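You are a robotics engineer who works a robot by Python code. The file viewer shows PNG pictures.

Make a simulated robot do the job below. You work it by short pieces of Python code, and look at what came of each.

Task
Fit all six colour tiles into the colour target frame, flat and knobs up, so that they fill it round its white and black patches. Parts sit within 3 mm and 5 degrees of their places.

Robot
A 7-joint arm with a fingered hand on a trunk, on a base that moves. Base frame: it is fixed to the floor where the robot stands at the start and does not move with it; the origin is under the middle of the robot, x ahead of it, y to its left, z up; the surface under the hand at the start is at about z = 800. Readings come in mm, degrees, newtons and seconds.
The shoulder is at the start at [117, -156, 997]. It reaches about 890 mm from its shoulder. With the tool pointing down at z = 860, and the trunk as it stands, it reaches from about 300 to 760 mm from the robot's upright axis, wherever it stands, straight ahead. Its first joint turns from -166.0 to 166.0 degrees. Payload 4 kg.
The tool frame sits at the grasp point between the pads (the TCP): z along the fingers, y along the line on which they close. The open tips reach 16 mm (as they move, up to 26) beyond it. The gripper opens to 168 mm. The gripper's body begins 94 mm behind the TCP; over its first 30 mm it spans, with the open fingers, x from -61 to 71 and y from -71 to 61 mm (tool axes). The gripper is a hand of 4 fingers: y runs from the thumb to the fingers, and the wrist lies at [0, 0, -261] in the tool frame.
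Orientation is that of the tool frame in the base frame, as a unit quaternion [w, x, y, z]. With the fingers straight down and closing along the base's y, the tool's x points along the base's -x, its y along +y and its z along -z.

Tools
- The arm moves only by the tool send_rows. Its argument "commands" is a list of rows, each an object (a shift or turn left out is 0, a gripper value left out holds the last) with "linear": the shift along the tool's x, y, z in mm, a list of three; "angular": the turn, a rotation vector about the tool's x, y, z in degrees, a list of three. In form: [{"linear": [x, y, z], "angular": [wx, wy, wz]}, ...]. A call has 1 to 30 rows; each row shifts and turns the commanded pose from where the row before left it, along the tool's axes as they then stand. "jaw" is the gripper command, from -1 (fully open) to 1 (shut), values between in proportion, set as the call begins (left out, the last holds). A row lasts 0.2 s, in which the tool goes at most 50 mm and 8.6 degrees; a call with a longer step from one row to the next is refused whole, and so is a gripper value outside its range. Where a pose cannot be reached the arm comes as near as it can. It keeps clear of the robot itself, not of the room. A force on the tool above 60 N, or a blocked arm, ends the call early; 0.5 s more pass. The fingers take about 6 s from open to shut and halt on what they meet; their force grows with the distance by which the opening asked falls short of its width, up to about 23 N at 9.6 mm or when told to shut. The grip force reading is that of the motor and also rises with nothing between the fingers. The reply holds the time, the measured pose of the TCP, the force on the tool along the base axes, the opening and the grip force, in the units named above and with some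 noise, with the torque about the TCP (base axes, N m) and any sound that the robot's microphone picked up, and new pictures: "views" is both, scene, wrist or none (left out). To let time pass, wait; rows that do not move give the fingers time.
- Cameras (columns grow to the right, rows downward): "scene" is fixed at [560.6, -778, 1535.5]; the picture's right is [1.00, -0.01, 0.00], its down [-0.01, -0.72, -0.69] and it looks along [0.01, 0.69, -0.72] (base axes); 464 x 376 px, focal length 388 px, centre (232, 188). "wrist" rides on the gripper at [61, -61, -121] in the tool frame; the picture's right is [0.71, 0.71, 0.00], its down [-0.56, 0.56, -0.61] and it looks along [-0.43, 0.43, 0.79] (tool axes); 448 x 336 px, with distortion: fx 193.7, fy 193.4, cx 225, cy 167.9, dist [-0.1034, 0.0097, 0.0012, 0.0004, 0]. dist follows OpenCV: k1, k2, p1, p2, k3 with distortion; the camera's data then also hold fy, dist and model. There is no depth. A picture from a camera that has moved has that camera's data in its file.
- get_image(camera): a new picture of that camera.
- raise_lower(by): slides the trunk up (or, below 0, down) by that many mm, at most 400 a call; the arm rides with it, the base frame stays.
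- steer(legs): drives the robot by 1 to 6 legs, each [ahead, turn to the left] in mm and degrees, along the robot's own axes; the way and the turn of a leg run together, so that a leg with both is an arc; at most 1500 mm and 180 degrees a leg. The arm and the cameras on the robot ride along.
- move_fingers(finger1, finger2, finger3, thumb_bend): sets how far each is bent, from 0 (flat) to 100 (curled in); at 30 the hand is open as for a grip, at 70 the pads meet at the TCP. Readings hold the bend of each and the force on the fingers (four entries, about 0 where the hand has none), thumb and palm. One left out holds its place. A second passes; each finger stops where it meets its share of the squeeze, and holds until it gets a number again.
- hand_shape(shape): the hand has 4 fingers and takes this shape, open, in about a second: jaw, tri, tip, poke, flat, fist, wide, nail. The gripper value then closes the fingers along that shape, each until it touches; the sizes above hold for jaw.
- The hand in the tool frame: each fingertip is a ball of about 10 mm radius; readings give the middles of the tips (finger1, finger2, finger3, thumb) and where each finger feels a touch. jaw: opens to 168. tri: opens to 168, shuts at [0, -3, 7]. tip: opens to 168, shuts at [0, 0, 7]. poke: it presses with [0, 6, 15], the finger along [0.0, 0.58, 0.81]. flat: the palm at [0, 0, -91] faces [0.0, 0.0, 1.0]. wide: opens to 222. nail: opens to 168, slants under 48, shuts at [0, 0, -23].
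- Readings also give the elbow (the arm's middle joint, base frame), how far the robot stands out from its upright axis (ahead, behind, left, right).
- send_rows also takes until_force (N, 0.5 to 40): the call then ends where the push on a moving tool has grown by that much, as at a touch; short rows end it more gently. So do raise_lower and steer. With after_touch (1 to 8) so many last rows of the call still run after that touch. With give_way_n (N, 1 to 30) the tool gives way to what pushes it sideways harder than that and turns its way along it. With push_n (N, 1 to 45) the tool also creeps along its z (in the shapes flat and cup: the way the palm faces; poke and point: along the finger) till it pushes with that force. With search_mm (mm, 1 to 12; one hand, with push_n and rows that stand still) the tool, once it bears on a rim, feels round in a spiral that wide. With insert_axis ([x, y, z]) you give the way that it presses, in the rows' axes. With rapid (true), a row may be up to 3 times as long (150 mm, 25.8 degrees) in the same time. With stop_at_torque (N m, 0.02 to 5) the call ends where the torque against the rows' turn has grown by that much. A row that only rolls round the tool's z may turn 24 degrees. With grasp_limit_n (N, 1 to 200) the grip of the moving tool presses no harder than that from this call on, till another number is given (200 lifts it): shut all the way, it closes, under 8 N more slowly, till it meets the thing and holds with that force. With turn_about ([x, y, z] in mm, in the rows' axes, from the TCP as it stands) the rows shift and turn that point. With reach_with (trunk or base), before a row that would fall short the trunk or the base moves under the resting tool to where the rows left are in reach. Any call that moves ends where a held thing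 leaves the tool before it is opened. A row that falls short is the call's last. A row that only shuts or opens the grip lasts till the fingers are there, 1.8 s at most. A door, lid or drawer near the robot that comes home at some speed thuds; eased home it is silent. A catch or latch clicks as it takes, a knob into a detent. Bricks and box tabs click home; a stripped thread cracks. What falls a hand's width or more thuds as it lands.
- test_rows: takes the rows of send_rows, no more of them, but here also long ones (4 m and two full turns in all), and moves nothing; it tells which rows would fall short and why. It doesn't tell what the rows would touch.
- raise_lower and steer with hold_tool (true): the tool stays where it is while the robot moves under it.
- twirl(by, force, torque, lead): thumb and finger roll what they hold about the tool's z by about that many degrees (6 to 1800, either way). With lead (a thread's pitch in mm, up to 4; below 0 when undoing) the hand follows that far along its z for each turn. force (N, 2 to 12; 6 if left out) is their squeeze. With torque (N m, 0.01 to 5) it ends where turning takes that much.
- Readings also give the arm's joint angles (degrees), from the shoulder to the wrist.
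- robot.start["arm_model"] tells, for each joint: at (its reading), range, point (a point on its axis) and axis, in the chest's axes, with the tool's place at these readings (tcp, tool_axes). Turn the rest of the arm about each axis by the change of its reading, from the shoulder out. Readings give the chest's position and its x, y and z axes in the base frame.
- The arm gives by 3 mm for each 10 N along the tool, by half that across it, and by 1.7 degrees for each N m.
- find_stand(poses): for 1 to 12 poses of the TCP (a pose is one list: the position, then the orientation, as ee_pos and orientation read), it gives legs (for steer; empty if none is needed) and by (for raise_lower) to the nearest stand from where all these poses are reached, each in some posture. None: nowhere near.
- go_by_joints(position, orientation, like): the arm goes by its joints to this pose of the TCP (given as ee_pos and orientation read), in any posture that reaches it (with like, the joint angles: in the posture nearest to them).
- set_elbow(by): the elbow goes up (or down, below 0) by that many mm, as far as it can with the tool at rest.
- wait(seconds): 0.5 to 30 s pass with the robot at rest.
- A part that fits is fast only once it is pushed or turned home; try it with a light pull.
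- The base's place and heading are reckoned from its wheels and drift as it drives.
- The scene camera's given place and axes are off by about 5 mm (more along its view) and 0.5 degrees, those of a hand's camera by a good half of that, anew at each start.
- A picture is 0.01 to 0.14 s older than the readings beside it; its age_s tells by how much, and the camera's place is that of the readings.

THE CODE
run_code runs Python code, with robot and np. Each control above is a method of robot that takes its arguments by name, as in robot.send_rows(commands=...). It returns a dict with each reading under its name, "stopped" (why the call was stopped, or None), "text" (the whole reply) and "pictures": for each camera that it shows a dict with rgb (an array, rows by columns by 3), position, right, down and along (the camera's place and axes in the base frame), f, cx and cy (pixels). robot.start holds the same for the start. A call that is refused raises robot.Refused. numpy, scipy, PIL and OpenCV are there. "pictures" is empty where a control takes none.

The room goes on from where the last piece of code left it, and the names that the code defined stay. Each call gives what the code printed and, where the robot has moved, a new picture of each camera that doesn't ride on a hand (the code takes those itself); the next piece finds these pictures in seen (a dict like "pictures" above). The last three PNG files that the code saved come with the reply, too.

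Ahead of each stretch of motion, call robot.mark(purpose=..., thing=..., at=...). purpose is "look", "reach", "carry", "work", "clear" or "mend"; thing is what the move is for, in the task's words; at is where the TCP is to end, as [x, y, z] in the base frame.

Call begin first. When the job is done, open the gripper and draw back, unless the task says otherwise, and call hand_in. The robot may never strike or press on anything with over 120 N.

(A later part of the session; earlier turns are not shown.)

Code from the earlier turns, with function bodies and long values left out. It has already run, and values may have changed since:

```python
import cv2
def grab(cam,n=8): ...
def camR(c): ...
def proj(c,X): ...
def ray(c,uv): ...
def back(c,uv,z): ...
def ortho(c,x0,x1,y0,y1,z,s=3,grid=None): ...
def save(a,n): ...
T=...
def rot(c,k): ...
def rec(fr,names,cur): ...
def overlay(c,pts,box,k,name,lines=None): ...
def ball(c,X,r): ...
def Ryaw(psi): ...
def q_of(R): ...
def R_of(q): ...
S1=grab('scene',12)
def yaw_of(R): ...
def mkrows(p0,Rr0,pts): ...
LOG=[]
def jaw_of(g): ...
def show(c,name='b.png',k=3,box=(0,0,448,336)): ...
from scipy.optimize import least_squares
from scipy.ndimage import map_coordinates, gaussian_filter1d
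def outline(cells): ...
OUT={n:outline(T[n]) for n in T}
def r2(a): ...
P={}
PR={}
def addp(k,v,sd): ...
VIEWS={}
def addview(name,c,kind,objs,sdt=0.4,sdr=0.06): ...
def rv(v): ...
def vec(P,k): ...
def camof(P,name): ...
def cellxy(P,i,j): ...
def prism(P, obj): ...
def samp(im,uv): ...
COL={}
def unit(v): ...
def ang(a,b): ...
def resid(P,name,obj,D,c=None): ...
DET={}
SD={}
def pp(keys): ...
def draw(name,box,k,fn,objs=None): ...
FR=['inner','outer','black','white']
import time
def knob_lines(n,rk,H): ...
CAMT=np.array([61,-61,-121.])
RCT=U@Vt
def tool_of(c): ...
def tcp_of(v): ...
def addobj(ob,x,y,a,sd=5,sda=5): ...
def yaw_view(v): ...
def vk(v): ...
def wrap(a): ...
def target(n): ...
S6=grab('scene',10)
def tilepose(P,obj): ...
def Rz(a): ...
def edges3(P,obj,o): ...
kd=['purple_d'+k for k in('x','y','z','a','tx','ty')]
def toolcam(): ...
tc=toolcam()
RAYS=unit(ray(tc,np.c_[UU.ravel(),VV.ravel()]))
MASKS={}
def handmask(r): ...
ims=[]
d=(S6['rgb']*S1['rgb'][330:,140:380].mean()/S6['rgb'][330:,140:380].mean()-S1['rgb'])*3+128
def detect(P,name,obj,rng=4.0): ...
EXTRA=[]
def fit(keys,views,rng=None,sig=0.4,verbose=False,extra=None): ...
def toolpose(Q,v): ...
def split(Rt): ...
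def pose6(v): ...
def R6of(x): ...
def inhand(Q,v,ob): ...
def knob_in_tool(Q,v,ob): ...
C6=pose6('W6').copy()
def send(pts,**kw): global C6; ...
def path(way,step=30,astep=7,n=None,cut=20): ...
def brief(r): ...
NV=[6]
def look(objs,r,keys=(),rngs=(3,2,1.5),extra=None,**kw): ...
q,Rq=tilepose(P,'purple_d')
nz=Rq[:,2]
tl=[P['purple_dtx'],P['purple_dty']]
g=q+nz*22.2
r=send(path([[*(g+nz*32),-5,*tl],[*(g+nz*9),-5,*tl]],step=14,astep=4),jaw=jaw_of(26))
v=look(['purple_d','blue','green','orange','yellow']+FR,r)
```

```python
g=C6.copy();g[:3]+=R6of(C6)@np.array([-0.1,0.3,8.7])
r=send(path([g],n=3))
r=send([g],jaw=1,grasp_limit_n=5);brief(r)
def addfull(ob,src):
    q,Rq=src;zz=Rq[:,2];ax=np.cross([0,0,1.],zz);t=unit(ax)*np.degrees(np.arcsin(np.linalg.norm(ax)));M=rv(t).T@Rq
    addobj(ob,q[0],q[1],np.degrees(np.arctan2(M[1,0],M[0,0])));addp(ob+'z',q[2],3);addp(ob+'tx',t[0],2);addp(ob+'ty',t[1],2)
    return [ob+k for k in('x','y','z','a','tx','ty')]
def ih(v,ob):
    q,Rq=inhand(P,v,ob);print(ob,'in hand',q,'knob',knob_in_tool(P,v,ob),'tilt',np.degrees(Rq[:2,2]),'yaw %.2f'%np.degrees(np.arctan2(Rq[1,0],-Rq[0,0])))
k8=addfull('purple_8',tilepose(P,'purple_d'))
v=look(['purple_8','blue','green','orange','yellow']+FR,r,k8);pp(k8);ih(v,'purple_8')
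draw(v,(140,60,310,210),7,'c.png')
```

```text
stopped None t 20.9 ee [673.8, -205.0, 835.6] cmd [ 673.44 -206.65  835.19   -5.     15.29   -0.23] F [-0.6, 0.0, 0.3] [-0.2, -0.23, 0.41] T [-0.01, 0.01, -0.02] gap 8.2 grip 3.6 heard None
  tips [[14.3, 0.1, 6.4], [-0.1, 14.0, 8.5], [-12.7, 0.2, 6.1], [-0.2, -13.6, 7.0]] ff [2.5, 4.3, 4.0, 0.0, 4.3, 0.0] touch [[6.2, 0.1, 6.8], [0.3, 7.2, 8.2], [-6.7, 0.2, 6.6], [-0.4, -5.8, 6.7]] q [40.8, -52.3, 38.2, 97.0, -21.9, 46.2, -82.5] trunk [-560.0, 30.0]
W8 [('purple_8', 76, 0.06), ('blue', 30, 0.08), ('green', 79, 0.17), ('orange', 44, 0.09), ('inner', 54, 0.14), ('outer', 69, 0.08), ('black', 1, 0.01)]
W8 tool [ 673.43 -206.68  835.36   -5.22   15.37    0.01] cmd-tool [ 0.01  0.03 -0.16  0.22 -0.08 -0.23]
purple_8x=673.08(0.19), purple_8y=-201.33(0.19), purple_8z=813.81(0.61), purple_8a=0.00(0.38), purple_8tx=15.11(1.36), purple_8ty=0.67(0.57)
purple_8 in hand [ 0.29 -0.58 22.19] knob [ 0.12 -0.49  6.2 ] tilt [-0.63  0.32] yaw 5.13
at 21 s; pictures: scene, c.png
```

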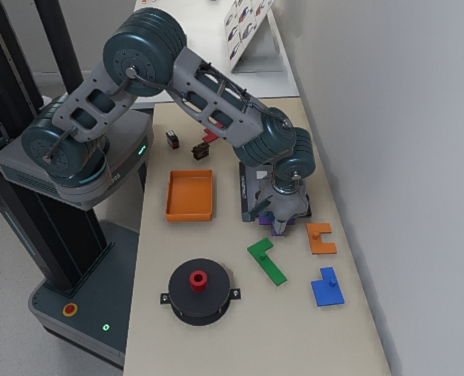

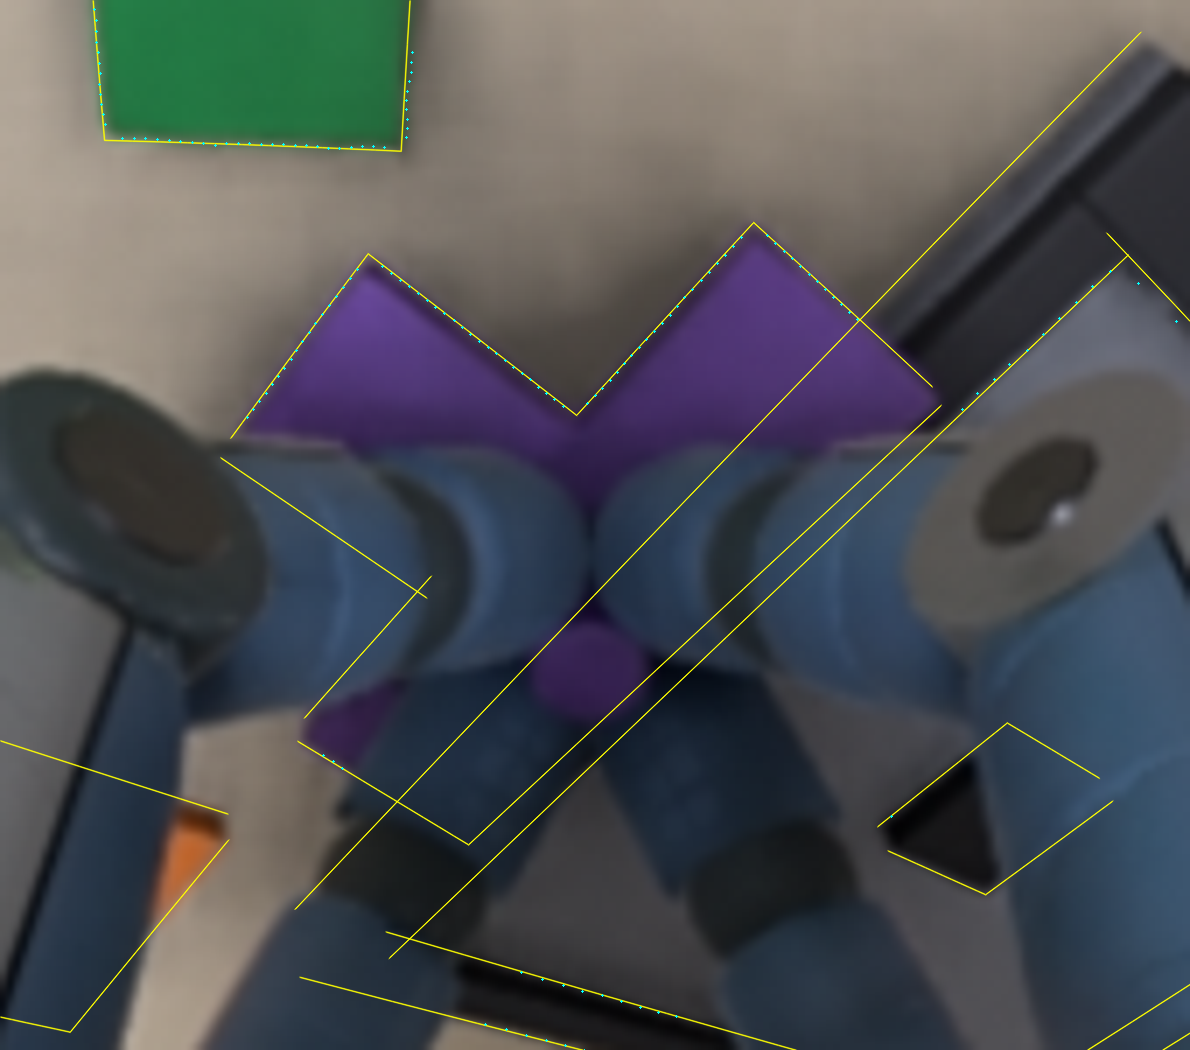

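```python
tg=target('purple');print(tg)
robot.mark(purpose='carry',thing='purple tile',at=[float(tg[0]),float(tg[1]),833])
r=send(path([[673.6,-197,846,-4.2,0,0]],n=5));brief(r)
def predict(v,ob,x6):
    q,Rq=inhand(P,v,ob);Rt=R6of(x6);return x6[:3]+Rt@q,Rt@Rq
k9=addfull('purple_9',predict('W8','purple_8',C6))
v=look(['purple_9','blue','green','orange','yellow']+FR,r,k9,rngs=(4,3,2,1.5));pp(k9);ih(v,'purple_9')
draw(v,(140,60,310,210),7,'c.png')
```

```text
[ 677.27 -137.88    0.96]
stopped None t 22.4 ee [674.1, -196.8, 845.9] cmd [ 673.6 -197.   846.    -4.2    0.     0. ] F [0.3, -0.4, -0.1] None T [0.03, 0.02, 0.0] gap 8.2 grip 4.7 heard None
  tips [[14.4, 0.2, 7.6], [-0.1, 14.0, 8.5], [-12.7, 0.2, 6.1], [-0.2, -13.6, 7.0]] ff [3.6, 5.3, 4.2, 0.0, 5.1, 0.1] touch [[6.0, -0.3, 7.1], [0.7, 6.7, 5.8], [-5.9, -0.7, 7.6], [-0.3, -6.3, 6.8]] q [37.1, -62.4, 31.8, 102.2, -0.4, 45.9, -85.2] trunk [-560.0, 30.0]
W9 [('purple_9', 73, 0.05), ('blue', 57, 0.08), ('green', 103, 0.18), ('orange', 45, 0.11), ('inner', 48, 0.08), ('outer', 90, 0.07), ('black', 1, 0.12)]
W9 tool [ 673.3  -197.37  846.1    -3.99    0.37    0.01] cmd-tool [ 0.3   0.37 -0.1  -0.21 -0.37 -0.01]
purple_9x=672.98(0.17), purple_9y=-197.81(0.11), purple_9z=823.39(0.48), purple_9a=1.69(0.29), purple_9tx=-0.87(1.12), purple_9ty=0.26(0.48)
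purple_9 in hand [ 0.28 -0.61 22.71] knob [ 0.23 -0.26  6.72] tilt [-0.17  1.26] yaw 5.67
at 22 s; pictures: scene, c.png
```

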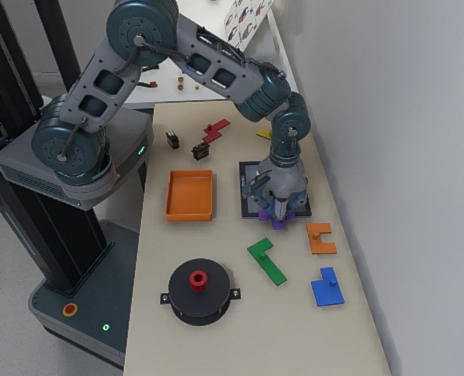

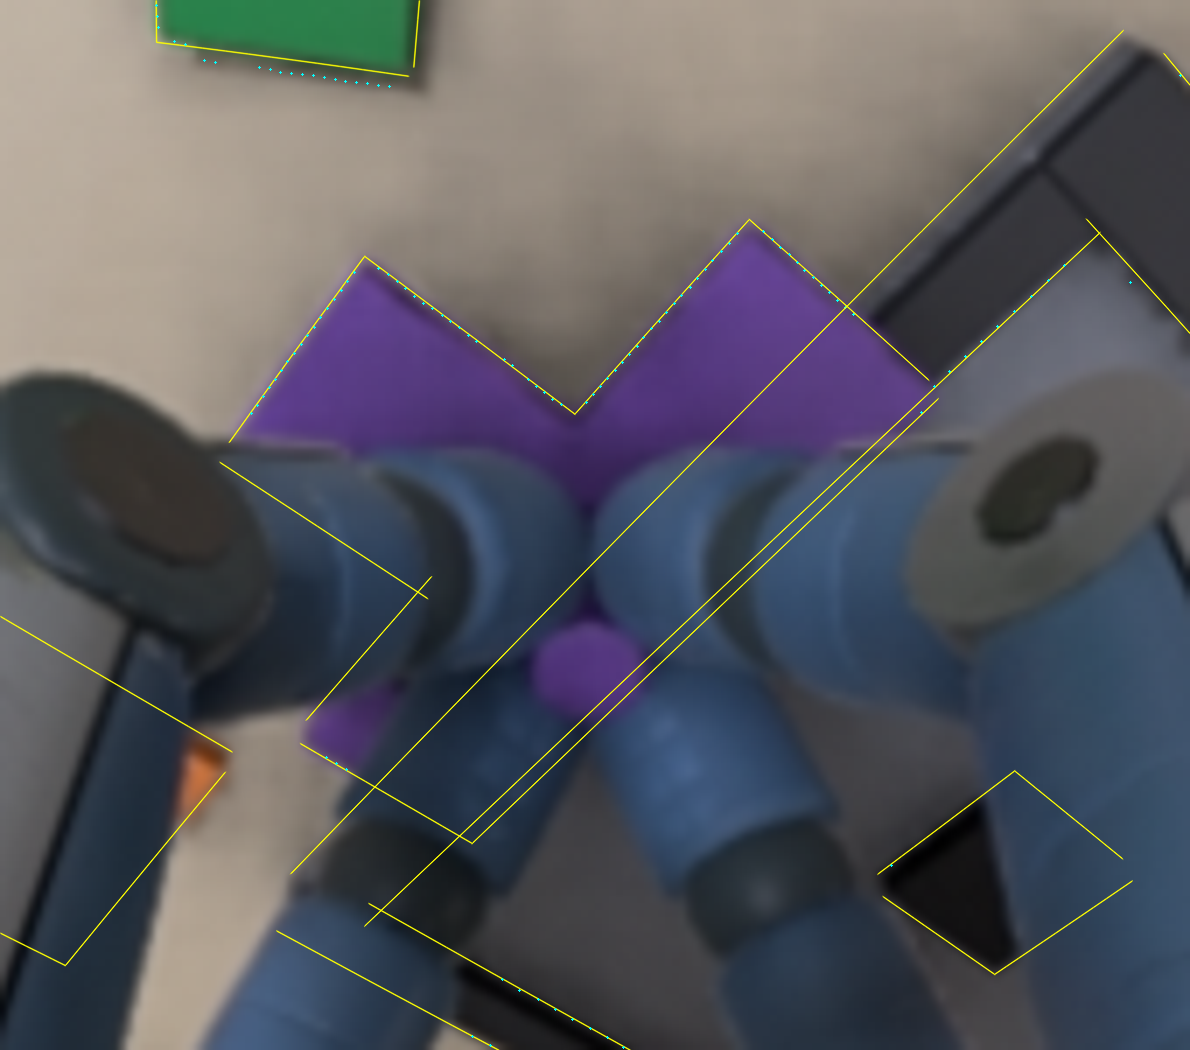

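```python
def goal_for(v,ob,tgt,z,level=1.0):
    # command that brings the held tile to tgt (x,y,a) with its underside at z
    g=VIEWS[v]['cmd'].copy()
    g[0]+=tgt[0]-P[ob+'x'];g[1]+=tgt[1]-P[ob+'y'];g[2]+=z-tilepose(P,ob)[0][2];g[3]+=wrap(tgt[2]-P[ob+'a'])
    return g
g=goal_for('W9','purple_9',tg,819.5)
r=send(path([[g[0],g[1]-8,846,g[3]],g],n=6));brief(r)
def held_extra(v,ob,z0,sz=0.4,st=0.7):
    def f(Q):
        q,Rq=inhand(Q,v,ob);k=q+Rq[:,2]*16
        return np.r_[k[:2]/0.35,(q[2]-z0)/sz,np.degrees(Rq[:2,2])/st]
    return [f]
k10=addfull('purple_10',predict('W9','purple_9',C6))
v=look(['purple_10','blue','orange','yellow']+FR,r,k10,rngs=(4,3,2,1.5),extra=held_extra('W10','purple_10',22.3));pp(k10);ih(v,'purple_10');print(tg)
draw(v,(110,20,390,230),5,'c.png')
```

```text
stopped None t 23.9 ee [678.3, -135.6, 841.9] cmd [ 677.88 -137.06  842.11   -4.93    0.      0.  ] F [-0.1, 0.2, -0.5] None T [0.0, 0.03, 0.02] gap 8.2 grip 4.8 heard None
  tips [[14.4, 0.2, 7.6], [-0.1, 14.0, 8.5], [-12.7, 0.2, 6.1], [-0.2, -13.6, 7.0]] ff [3.7, 5.3, 4.3, 0.0, 5.1, 0.0] touch [[6.4, 0.0, 7.6], [0.3, 6.6, 6.7], [-5.6, 0.3, 7.2], [0.3, -6.1, 6.9]] q [32.2, -65.4, 31.6, 103.6, -0.3, 44.7, -76.9] trunk [-560.0, 30.0]
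W10 [('purple_10', 67, 0.06), ('orange', 132, 0.07), ('inner', 49, 0.14), ('outer', 163, 0.06)]
W10 tool [ 676.62 -136.92  842.04   -4.69    0.16   -0.02] cmd-tool [ 1.27 -0.15  0.08 -0.24 -0.16  0.02]
purple_10x=676.20(0.11), purple_10y=-137.44(0.21), purple_10z=819.54(0.30), purple_10a=1.16(0.25), purple_10tx=-0.23(0.60), purple_10ty=0.11(0.39)
purple_10 in hand [ 0.38 -0.62 22.5 ] knob [ 0.35 -0.51  6.5 ] tilt [-0.09  0.4 ] yaw 5.85
[ 677.27 -137.88    0.96]
at 24 s; pictures: scene, c.png
```

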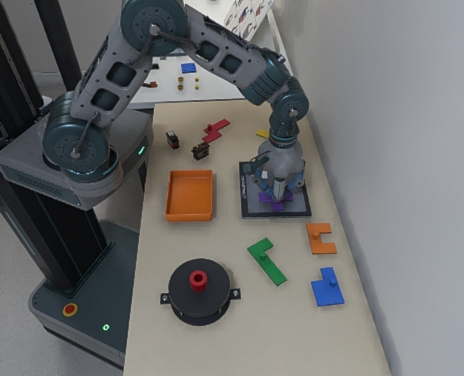

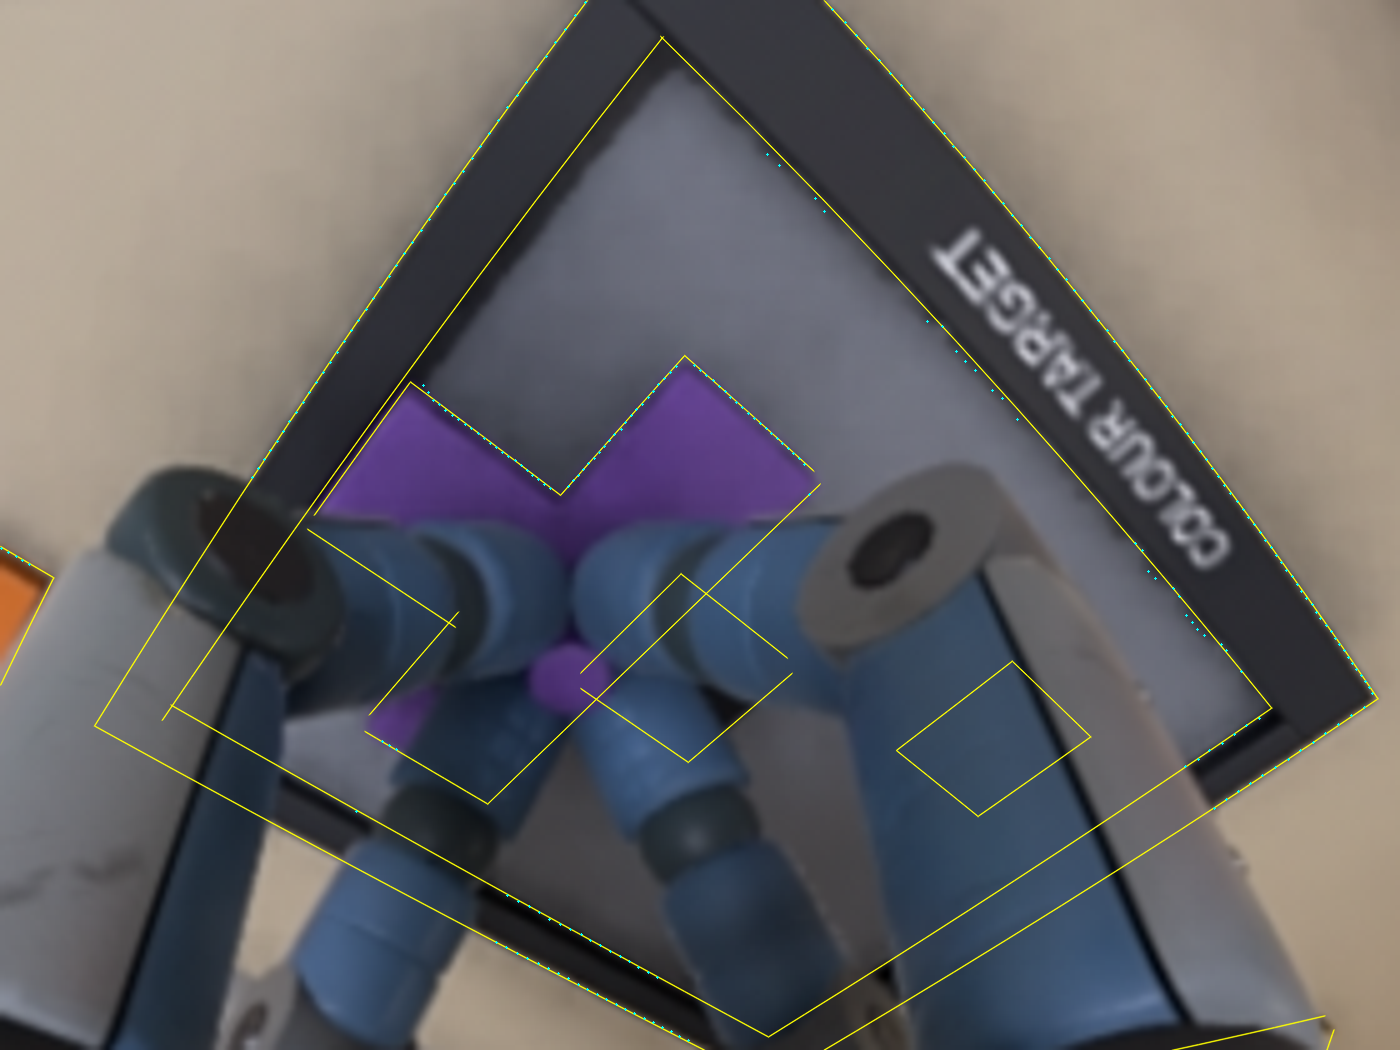

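```python
def detect(P,name,obj,rng=4.0):
    c=camof(P,name);im=c['rgb'];o=c['position'];A,B,N,vis=edges3(P,obj,o);H,Wd=im.shape[:2];res=[]
    base=obj.split('_')[0];mask=VIEWS[name].get('mask')
    ss=np.arange(-rng-5,rng+5.01,0.25);far=VIEWS[name]['kind']=='s' or o[2]>1150
    others=[k for k in VIEWS[name]['objs']+VIEWS[name].get('occl',[]) if k!=obj and k.split('_')[0] in T and '_' in k]
    polys=[]
    for k in others:
        q,Rq=tilepose(P,k);V,O=OUT[k.split('_')[0]];polys.append((q,Rq,(V*28+O*1.6).astype(np.float32)))
    def hidden(X):
        for q,Rq,pl in polys:
            a=Rq.T@(o-q);b=Rq.T@(X-q)
            if b[2]>5.6 and base in T: continue
            for z in (0,5):
                if cv2.pointPolygonTest(pl,tuple(map(float,(a+(b-a)*(z-a[2])/(b[2]-a[2]))[:2])),False)>=0: return True
            for z in (12,23):
                if np.linalg.norm((a+(b-a)*(z-a[2])/(b[2]-a[2]))[:2])<9: return True
        return False
    for e in range(len(A)):
        if obj=='outer' and vis[e]: continue
        if obj=='inner' and not far and (N[e][1]>0.7 or N[e][0]>0.7):
            dd=-(o-A[e])@N[e]/(o[2]-A[e][2])
            if dd<(0.9 if N[e][1]>0.7 else 0.4): continue
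        if obj=='black' and N[e][1]>0.7 and vis[e]: continue
        if (obj,e) in VIEWS[name].get('skip',()): continue
        if min(unit(A[e]-o)@c['along'],unit(B[e]-o)@c['along'])<0.15: continue
        tt=np.linspace(0,1,41);uu=proj(c,A[e]+tt[:,None]*(B[e]-A[e]));cl=np.r_[0,np.cumsum(np.minimum(np.linalg.norm(np.diff(uu,axis=0),axis=1),30))];L=cl[-1]
        if L<6: continue
        for t in np.interp(np.linspace(2.5,L-2.5,max(2,int(L/(2.5 if base not in T or far else 1.7)))),cl,tt):
            X=A[e]+t*(B[e]-A[e]);dz=0
            if unit(X-o)@c['along']<0.55: continue
            u=proj(c,X)
            if not(6<u[0]<Wd-7 and 6<u[1]<H-7): continue
            tg_=unit(proj(c,X+0.01*(B[e]-A[e]))-u);nn=np.array([tg_[1],-tg_[0]])
            if nn@(proj(c,X+N[e])-u)<0: nn=-nn
            if mask is not None and any(mask[int(round((u+k*nn)[1])),int(round((u+k*nn)[0]))] for k in(-2.5,0,3)): continue
            if hidden(X): continue
            pr=samp(im,u+ss[:,None]*nn);mid=len(ss)//2
            if base in T:
                cin=pr[np.argmin(ang(pr[:mid],COL[base]))]
                if ang(cin,COL[base])>(10 if base!='blue' else 7): continue
                w=int((rng+1.5)*4);ci=unit(cin);sig=np.linalg.norm(pr-(pr@ci)[:,None]*ci,axis=1)
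                if not far:
                    sw=abs((proj(c,X+[0,0,5])-u)@nn)
                    if not vis[e] or sw<0.5 or (sig[mid+w]<25 and sw<1.6):
                        sig=pr@unit(pr[mid+w]-pr[mid-w]);dz=3.2 if vis[e] else 0
                    elif sig[mid+w]<22: continue
            elif obj=='white': sig=-pr.mean(1)
            else: sig=pr.mean(1)
            g=np.gradient(gaussian_filter1d(sig,2));g[np.abs(ss)>rng]=-1e9;k=int(np.argmax(g))
            lo,hi=sig[k-8],sig[k+8]
            if hi-lo<12: continue
            if not far and abs(sig[k+14]-sig[k+7])>0.2*(hi-lo): continue
            ci_,co_=pr[k-10],pr[k+10]
            if base in T:
                if ang(ci_,COL[base])>14 or ang(co_,COL[base])<10: continue
                if far and ang(co_,np.ones(3))>11.5: continue
            else:
                if ang(co_,np.ones(3))>11.5 or (ang(ci_,np.ones(3))>15 and np.ptp(ci_)>14): continue
            m=(lo+hi)/2;seg=sig[k-8:k+9];ix=np.where((seg[:-1]<=m)&(seg[1:]>m))[0]
            if len(ix)!=1: continue
            i=ix[0];s0=ss[k-8+i]+0.25*(m-seg[i])/(seg[i+1]-seg[i])
            res.append((e,t,*(u+s0*nn),*nn,dz))
    return np.array(res).reshape(-1,7)
def resid(P,name,obj,D,c=None):
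    c=c or camof(P,name);A,B,N,vis=edges3(P,obj,c['position']);e=D[:,0].astype(int)
    X=A[e]+D[:,1:2]*(B[e]-A[e]);X[:,2]+=D[:,6]*vis[e]
    b=(P['bs'] if VIEWS[name]['kind']=='s' else P['bw']) if obj.split('_')[0] in T else P['bf']*(-1 if obj=='white' else 1)
    return ((proj(c,X)-D[:,2:4])*D[:,4:6]).sum(1)+b
VIEWS['S6']['objs'].remove('purple_d')
for v_,o_ in[('W8','purple_8'),('W9','purple_9'),('W10','purple_10')]: EXTRA+=held_extra(v_,o_,22.3)
t0=time.time()
fit(list(P),list(VIEWS),1.5,extra=EXTRA,verbose=True);print(time.time()-t0)
GL=['fx','fy','fa','zt','zf','hw','hp','h','pitch','c','cp','cw','wl','wb','wr','wt','bw','bf','wr0','wr1','wr2','wt0','wt1','wt2']
pp(GL);pp(k10);ih('W10','purple_10');print(target('purple'),pose6('W10'))
def edgeres(v):
    for ob in VIEWS[v]['objs']:
        D=DET[v,ob]
        if len(D):
            e=resid(P,v,ob,D);print('  ',ob,[(int(k),int((D[:,0]==k).sum()),round(float(np.median(e[D[:,0]==k])),2)) for k in np.unique(D[:,0])])
edgeres('W10');edgeres('W6')
draw('W10',(110,20,390,230),5,'c.png')
```

```text
S1 [('red', 31, 0.08), ('yellow', 29, 0.11), ('green', 54, 0.1), ('orange', 49, 0.08), ('blue', 48, 0.08), ('purple', 51, 0.08), ('inner', 79, 0.12), ('outer', 46, 0.08), ('black', 14, 0.09), ('white', 12, 0.14)]
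W0 [('red', 30, 0.14), ('yellow', 20, 0.16), ('green', 43, 0.09), ('orange', 24, 0.15), ('inner', 67, 0.1), ('outer', 39, 0.04), ('black', 10, 0.04), ('white', 10, 0.07)]
W1 [('purple', 28, 0.08), ('blue', 26, 0.09), ('green', 38, 0.07), ('orange', 25, 0.08), ('inner', 36, 0.14), ('outer', 14, 0.11), ('black', 6, 0.05)]
W2 [('purple', 95, 0.1), ('blue', 34, 0.07), ('green', 32, 0.08), ('inner', 51, 0.05), ('outer', 23, 0.07), ('black', 18, 0.08), ('white', 5, 0.04)]
W3 [('purple', 68, 0.09), ('blue', 42, 0.08), ('green', 80, 0.07), ('inner', 45, 0.04), ('outer', 17, 0.04), ('black', 16, 0.08)]
W4 [('purple', 57, 0.09), ('blue', 36, 0.14), ('green', 89, 0.06), ('inner', 42, 0.05), ('outer', 17, 0.07), ('black', 11, 0.09)]
W5 [('purple_g', 82, 0.12), ('blue', 36, 0.09), ('green', 106, 0.09), ('inner', 42, 0.05), ('outer', 17, 0.07), ('black', 11, 0.08)]
W6 [('purple_d', 99, 0.1), ('blue', 45, 0.12), ('green', 35, 0.11), ('orange', 57, 0.08), ('yellow', 89, 0.1), ('inner', 30, 0.04), ('outer', 155, 0.06), ('black', 4, 0.06), ('white', 18, 0.04)]
S6 [('blue', 48, 0.07), ('green', 54, 0.11), ('orange', 49, 0.09)]
W7 [('purple_d', 79, 0.08), ('blue', 37, 0.04), ('green', 85, 0.22), ('orange', 32, 0.09), ('inner', 14, 0.02), ('outer', 65, 0.07), ('black', 11, 0.08)]
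W8 [('purple_8', 84, 0.07), ('blue', 27, 0.05), ('green', 73, 0.15), ('orange', 46, 0.05), ('inner', 18, 0.07), ('outer', 73, 0.06), ('black', 1, 0.08)]
W9 [('purple_9', 82, 0.06), ('blue', 56, 0.12), ('green', 99, 0.13), ('orange', 45, 0.08), ('inner', 23, 0.06), ('outer', 93, 0.05), ('black', 1, 0.04)]
W10 [('purple_10', 73, 0.06), ('orange', 132, 0.06), ('inner', 22, 0.06), ('outer', 167, 0.05)]
18.391347646713257
fx=676.85(0.44), fy=-95.52(0.40), fa=1.03(0.09), zt=802.65(0.35), zf=8.02(0.05), hw=5.03(0.04), hp=5.00(0.05), h=4.80(0.06), pitch=27.99(0.03), c=0.20(0.04), cp=0.50(0.08), cw=0.14(0.11), wl=16.00(0.14), wb=9.78(0.15), wr=9.88(0.13), wt=9.71(0.13), bw=-0.21(0.03), bf=-0.08(0.02), wr0=0.23(0.04), wr1=-0.11(0.06), wr2=0.43(0.08), wt0=0.54(0.22), wt1=2.08(0.23), wt2=5.51(0.30)
purple_10x=676.74(0.40), purple_10y=-137.29(0.35), purple_10z=819.70(0.37), purple_10a=0.94(0.20), purple_10tx=-0.67(0.54), purple_10ty=0.53(0.36)
purple_10 in hand [ 0.22 -0.55 22.27] knob [ 0.09 -0.29  6.27] tilt [-0.46  0.91] yaw 5.62
[ 677.61 -137.5     1.03] [ 677.   -136.84  841.97   -4.68    0.19   -0.01]
   purple_10 [(0, 19, 0.07), (1, 12, 0.04), (2, 17, -0.06), (5, 3, 0.1), (6, 2, 0.3), (7, 20, -0.03)]
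   orange [(0, 27, 0.06), (1, 16, -0.07), (3, 8, 0.17), (4, 11, -0.01), (5, 14, -0.0), (7, 56, -0.0)]
   inner [(1, 14, 0.04), (2, 8, -0.02)]
   outer [(0, 54, -0.01), (1, 18, 0.0), (2, 16, 0.0), (3, 79, 0.0)]
   purple_d [(0, 19, 0.11), (1, 15, 0.11), (2, 16, -0.01), (3, 16, 0.04), (4, 1, -0.96), (6, 13, 1.89), (7, 19, 0.05)]
   blue [(1, 22, 0.05), (3, 12, 0.09), (4, 4, -1.42), (5, 7, 0.16)]
   green [(2, 2, 0.59), (3, 21, 0.08), (4, 12, 0.04)]
   orange [(0, 21, -0.1), (1, 10, 0.03), (2, 1, -1.44), (3, 2, 1.09), (7, 23, 0.07)]
   yellow [(0, 38, -0.08), (1, 11, -0.1), (2, 10, -0.18), (3, 5, -0.08), (4, 18, -0.18), (5, 7, -0.07)]
   inner [(1, 5, -0.01), (2, 25, 0.02)]
   outer [(0, 22, 0.04), (1, 8, 0.13), (2, 37, 0.03), (3, 88, -0.01)]
   black [(0, 1, -0.02), (3, 3, -0.04)]
   white [(0, 2, -0.1), (2, 6, 0.09), (3, 10, -0.0)]
at 24 s; pictures: c.png
```

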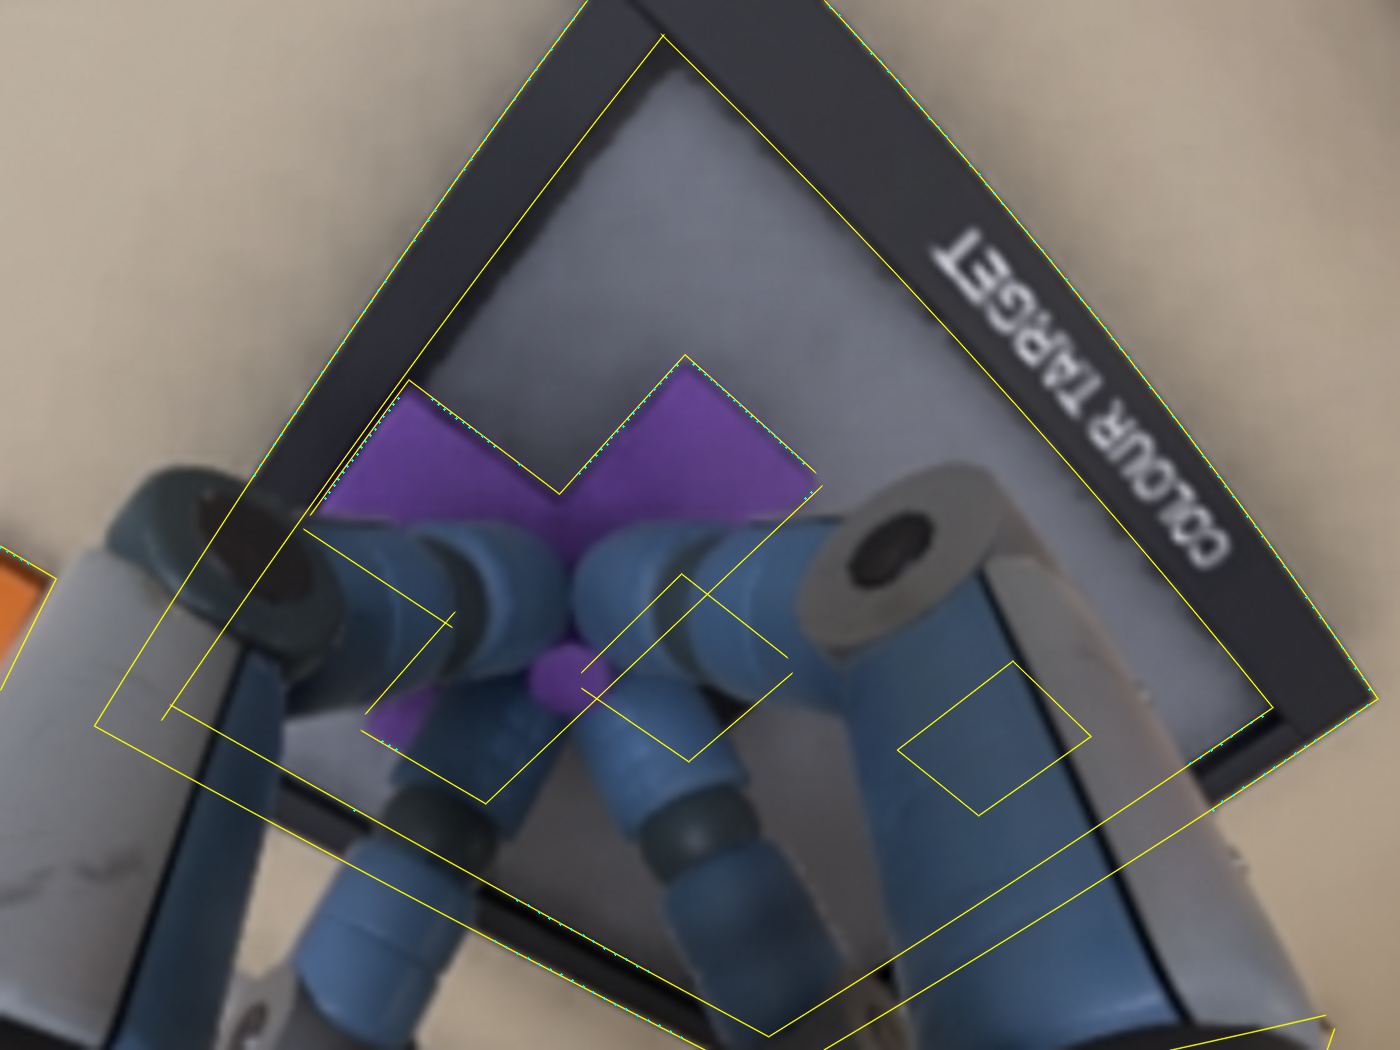

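```python
PR['c']=(0.4,0.02);PR['h']=(5,0.03);PR['pitch']=(28,0.01)
for v_ in ['W6','W7','W8','W9']: VIEWS[v_]['objs'].remove('green')
fit(list(P),list(VIEWS),extra=EXTRA);pp(GL);pp(k10);tg=target('purple');print(tg)
g=goal_for('W10','purple_10',tg,817.5)
r=send(path([g],n=2))
k11=addfull('purple_11',predict('W10','purple_10',pose6('W10')+C6-VIEWS['W10']['cmd']))
v=look(['purple_11','orange']+FR,r,k11,extra=held_extra('W11','purple_11',22.3));pp(k11);ih(v,'purple_11');print(tg)
err=np.array([P['purple_11x'],P['purple_11y'],P['purple_11a']])-tg;print('err',err)
if np.abs(err).max()<0.35:
    pts=[C6+[0,0,-1.0*(i+1),0,0,0] for i in range(9)]
    r=send(pts,until_force=2.5);brief(r)
    print(tool_of(grab('wrist',1))[0])
```

```text
fx=677.26(0.45), fy=-95.43(0.39), fa=0.91(0.10), zt=802.52(0.35), zf=8.02(0.05), hw=5.02(0.04), hp=5.00(0.05), h=4.98(0.03), pitch=28.00(0.01), c=0.40(0.02), cp=0.48(0.08), cw=0.14(0.11), wl=16.08(0.15), wb=9.85(0.17), wr=9.85(0.13), wt=9.75(0.13), bw=-0.15(0.02), bf=-0.08(0.02), wr0=0.18(0.05), wr1=-0.07(0.06), wr2=0.35(0.08), wt0=0.68(0.22), wt1=2.34(0.24), wt2=5.73(0.28)
purple_10x=676.83(0.40), purple_10y=-137.44(0.34), purple_10z=819.83(0.37), purple_10a=0.83(0.20), purple_10tx=-0.57(0.53), purple_10ty=0.50(0.35)
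[ 677.93 -137.43    0.91]
W11 [('purple_11', 71, 0.06), ('orange', 133, 0.07), ('inner', 23, 0.06), ('outer', 168, 0.05)]
W11 tool [ 678.73 -137.57  839.78   -4.71    0.24   -0.01] cmd-tool [ 0.24  0.52  0.   -0.13 -0.24  0.01]
purple_11x=678.47(0.10), purple_11y=-137.85(0.09), purple_11z=817.52(0.26), purple_11a=0.93(0.18), purple_11tx=-0.29(0.52), purple_11ty=0.42(0.36)
purple_11 in hand [ 0.24 -0.4  22.26] knob [ 0.13 -0.24  6.26] tilt [-0.38  0.57] yaw 5.64
[ 677.93 -137.43    0.91]
err [ 0.54 -0.43  0.02]
at 25 s; pictures: scene
```

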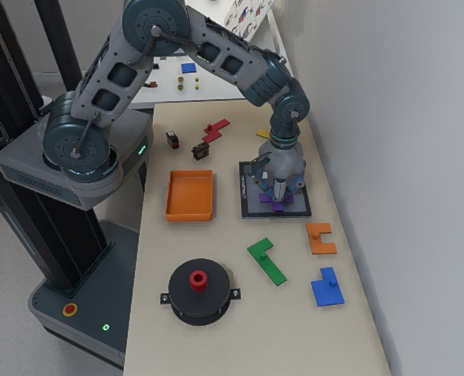

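```python
pts=[C6+[-0.4,0.35,-1.0*(i+1),0,0,0] for i in range(9)]
r=send(pts,until_force=2.5);brief(r)
x=pose6('W11');x[2]=tool_of(grab('wrist',1))[0][2]
k12=addfull('purple_12',predict('W11','purple_11',x))
v=look(['purple_12','orange']+FR,r,k12,extra=held_extra('W12','purple_12',22.1,0.5,1.0));pp(k12);ih(v,'purple_12');print(tg)
draw(v,(110,20,390,230),5,'c.png')
```

```text
stopped stopped in row 9: the force on the tool changed by as much as was asked; the commanded pose now lies on the row's line, as far along as the tool got t 27.1 ee [678.3, -135.5, 832.3] cmd [ 678.58 -136.7   830.78   -4.84    0.      0.  ] F [-1.2, 0.1, 2.1] None T [-0.03, -0.03, -0.01] gap 7.8 grip 5.3 heard None
  tips [[13.8, 0.3, 5.9], [-0.1, 14.0, 8.5], [-12.7, 0.2, 6.1], [-0.1, -12.1, 6.9]] ff [3.7, 5.4, 5.0, 0.0, 5.5, 0.1] touch [[7.1, 0.1, 6.6], [-0.1, 6.3, 6.2], [-6.3, -0.4, 7.0], [-0.3, -6.0, 7.2]] q [32.0, -65.1, 33.0, 103.6, -0.3, 43.3, -76.9] trunk [-560.0, 30.0]
W12 [('purple_12', 83, 0.06), ('orange', 139, 0.08), ('inner', 25, 0.04), ('outer', 171, 0.05), ('black', 2, 0.11)]
W12 tool [ 678.41 -136.9   832.79   -4.72    0.23   -0.07] cmd-tool [ 0.16  0.2  -2.   -0.12 -0.23  0.07]
purple_12x=678.21(0.10), purple_12y=-136.94(0.09), purple_12z=810.45(0.28), purple_12a=1.02(0.19), purple_12tx=-0.05(0.62), purple_12ty=-0.11(0.42)
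purple_12 in hand [ 0.22 -0.15 22.33] knob [ 0.24 -0.07  6.33] tilt [0.06 0.27] yaw 5.74
[ 677.93 -137.43    0.91]
at 27 s; pictures: scene, c.png
```

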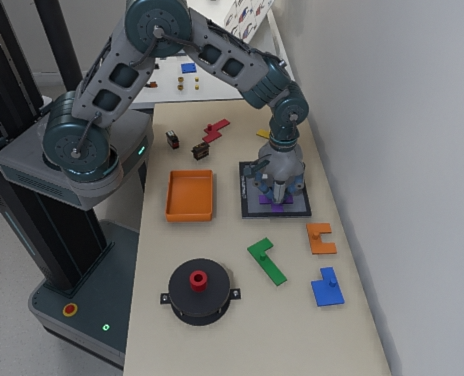

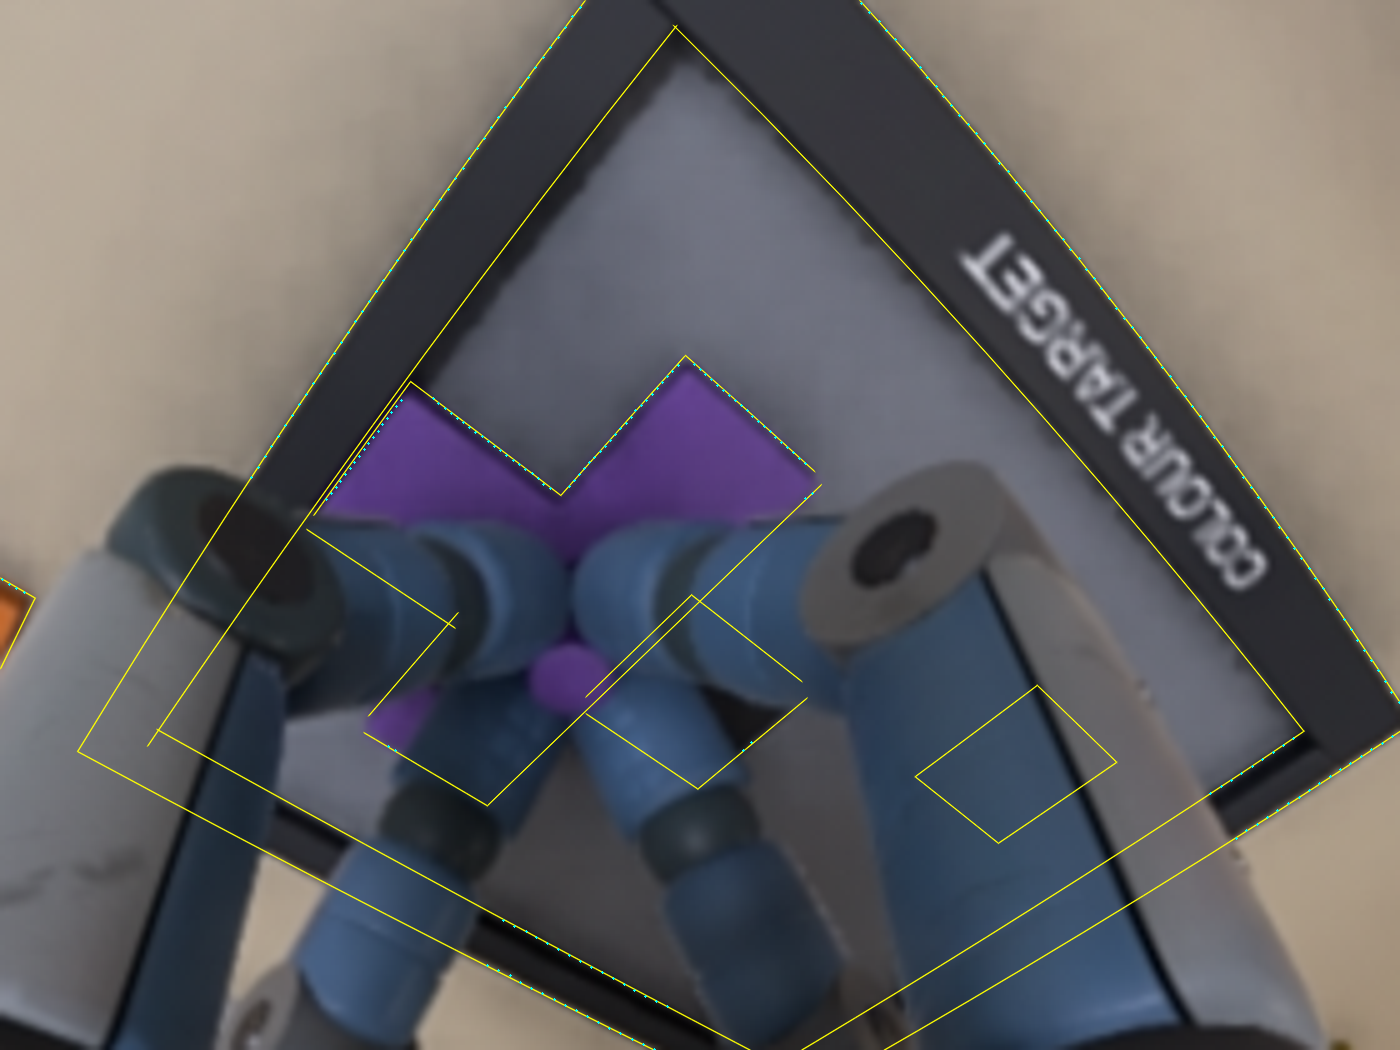

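```python
C6[2]=832.6
addobj('purple_in',P['purple_12x'],P['purple_12y'],P['purple_12a'],0.5,0.5)
robot.mark(purpose='clear',thing='purple tile',at=[float(C6[0]),float(C6[1]),868])
r=send([C6.copy()],jaw=jaw_of(26));brief(r)
ZG=P['zt']+22.2
bx,by=P['bluex'],P['bluey'];print(bx,by,ZG)
robot.mark(purpose='reach',thing='blue tile',at=[bx,by,ZG])
r=send(path([[C6[0],C6[1],872,C6[3]],[bx,by,868,30],[bx,by,ZG+13,30]],step=26,cut=14));brief(r)
kb=['bluex','bluey','bluea']
v=look(['blue','green','orange','purple_in']+FR,r,kb);pp(kb);ih(v,'blue');edgeres(v)
draw(v,(0,0,448,336),3,'c.png')
```

```text
stopped None t 28.1 ee [678.2, -135.4, 831.8] cmd [ 678.58 -136.7   832.6    -4.84    0.      0.  ] F [1.0, -0.2, 0.7] [-0.08, -0.06, 0.24] T [0.01, -0.01, 0.05] gap 26.1 grip 0.0 heard None
  tips [[22.9, 0.3, 6.8], [-0.5, 22.5, 7.0], [-21.4, -0.4, 7.6], [0.0, -23.2, 7.4]] ff [0.1, 0.0, 0.2, 0.0, 0.0, 0.1] touch None q [32.0, -65.1, 33.1, 103.6, -0.4, 43.3, -76.9] trunk [-560.0, 30.0]
775.1547211117196 -368.65914315896526 824.7171943709807
stopped None t 31.3 ee [776.6, -367.9, 836.9] cmd [ 775.15 -368.66  837.72   30.      0.      0.  ] F [0.3, 0.4, -0.4] None T [0.01, 0.03, -0.01] gap 26.1 grip 0.1 heard None
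  tips [[23.0, -0.1, 5.9], [-0.5, 22.5, 7.0], [-23.1, 0.9, 7.0], [0.0, -23.2, 7.4]] ff [0.0, 0.0, 0.1, 0.1, 0.1, 0.0] touch None q [27.8, -32.0, 56.9, 58.8, -0.1, 64.5, -140.7] trunk [-560.0, 30.0]
W13 [('blue', 102, 0.05), ('green', 77, 0.08), ('orange', 48, 0.15), ('outer', 2, 0.13)]
W13 tool [ 776.23 -368.17  837.97   30.04    0.16    0.09] cmd-tool [-1.08 -0.49 -0.26 -0.04 -0.16 -0.09]
bluex=775.21(0.14), bluey=-368.54(0.14), bluea=6.58(0.11)
blue in hand [ 1.07  0.07 35.46] knob [ 1.07  0.13 19.46] tilt [-0.    0.19] yaw -23.46
   blue [(0, 42, 0.0), (1, 30, 0.04), (2, 1, 0.16), (3, 1, 0.03), (5, 28, 0.03)]
   green [(0, 47, -0.01), (1, 11, 0.18), (5, 19, 0.08)]
   orange [(0, 10, -0.38), (1, 9, -0.13), (2, 12, -0.24), (4, 11, -0.1), (5, 6, -0.1)]
   outer [(3, 2, 0.01)]
at 31 s; pictures: scene, c.png
```

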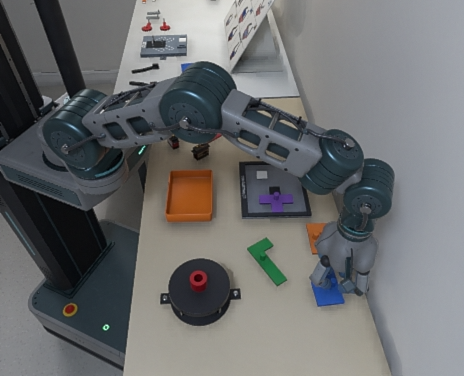

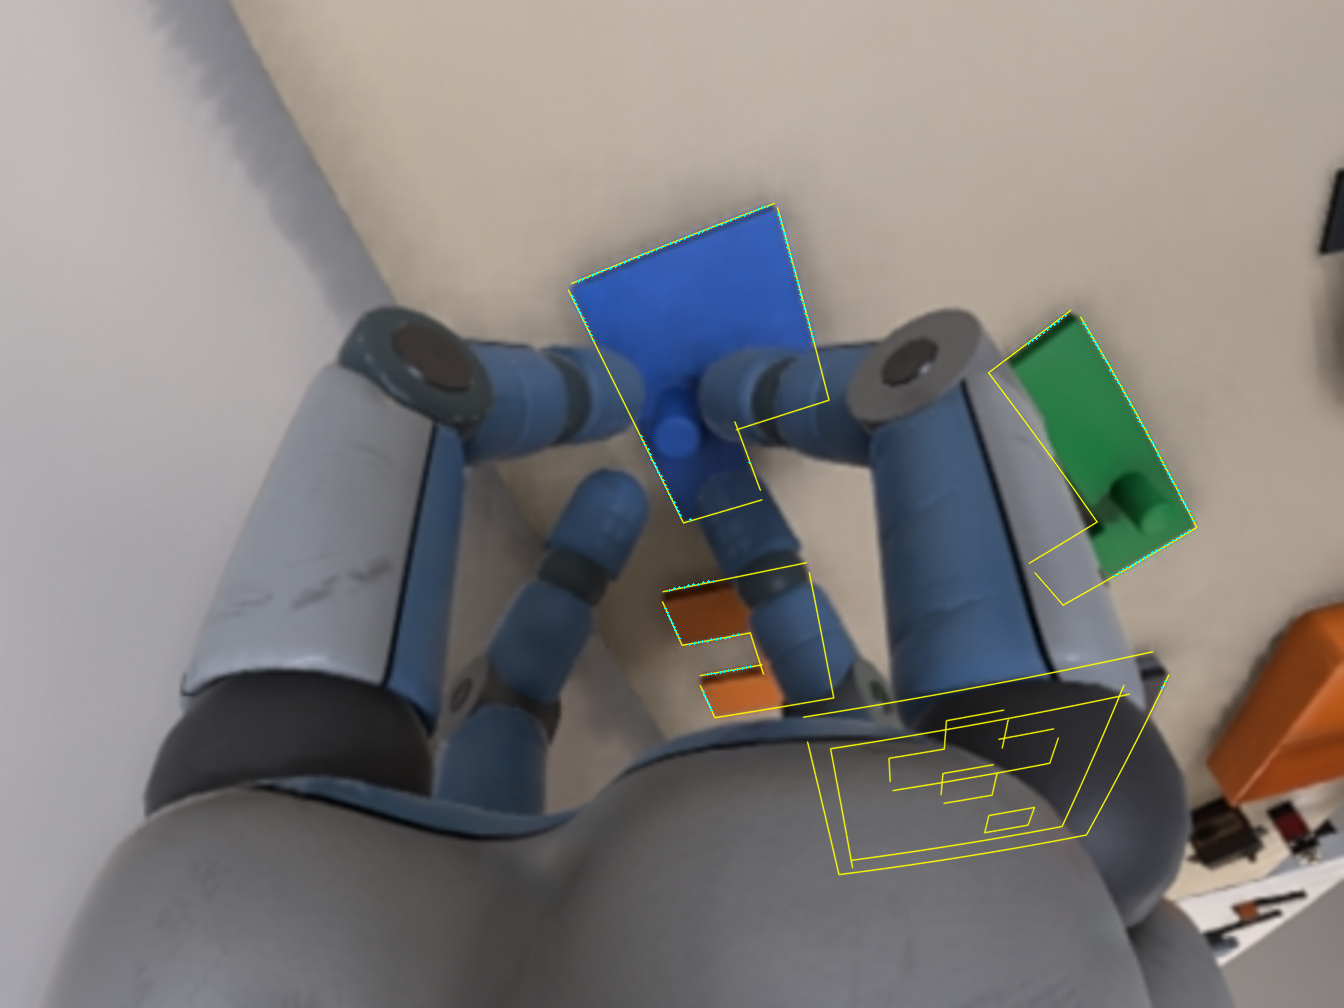

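```python
def grip(v,n,ctx):
    q,_=inhand(P,v,n);g=C6.copy();g[:3]+=R6of(C6)@(q-[0,0,22.2])
    r=send(path([g],n=3))
    r=send([g],jaw=1,grasp_limit_n=5);brief(r)
    ob=n+'_%d'%(NV[0]+1);addobj(ob,P[n+'x'],P[n+'y'],P[n+'a']);ks=[ob+k for k in 'xya']
    v=look([ob]+ctx,r,ks);pp(ks);ih(v,ob);return v,ob
vg,og=grip('W13','blue',['green','orange'])
draw(vg,(110,20,390,230),5,'c.png')
```

```text
stopped None t 33.7 ee [774.6, -367.0, 823.6] cmd [ 774.19 -369.13  824.46   30.      0.      0.  ] F [-0.2, 0.2, -0.5] [-0.12, 0.19, 0.86] T [-0.02, -0.01, 0.03] gap 9.4 grip 3.6 heard None
  tips [[15.6, -0.9, 5.4], [0.6, 14.2, 7.6], [-13.3, 0.3, 6.1], [0.3, -14.5, 7.8]] ff [3.6, 3.5, 3.8, 0.0, 3.9, 0.0] touch [[7.8, -0.1, 6.4], [1.1, 6.3, 7.5], [-5.8, -0.3, 5.8], [-0.4, -6.7, 6.6]] q [28.1, -32.3, 57.9, 59.6, 0.0, 62.6, -140.6] trunk [-560.0, 30.0]
W14 [('blue_14', 88, 0.05), ('green', 93, 0.08), ('orange', 44, 0.12)]
W14 tool [ 774.56 -368.48  824.36   29.95    0.11    0.08] cmd-tool [-0.37 -0.65  0.1   0.05 -0.11 -0.08]
blue_14x=773.68(0.14), blue_14y=-369.72(0.14), blue_14a=6.77(0.14)
blue_14 in hand [ 1.37 -0.68 21.84] knob [ 1.38 -0.65  5.84] tilt [0.01 0.13] yaw -23.18
at 34 s; pictures: scene, c.png
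```

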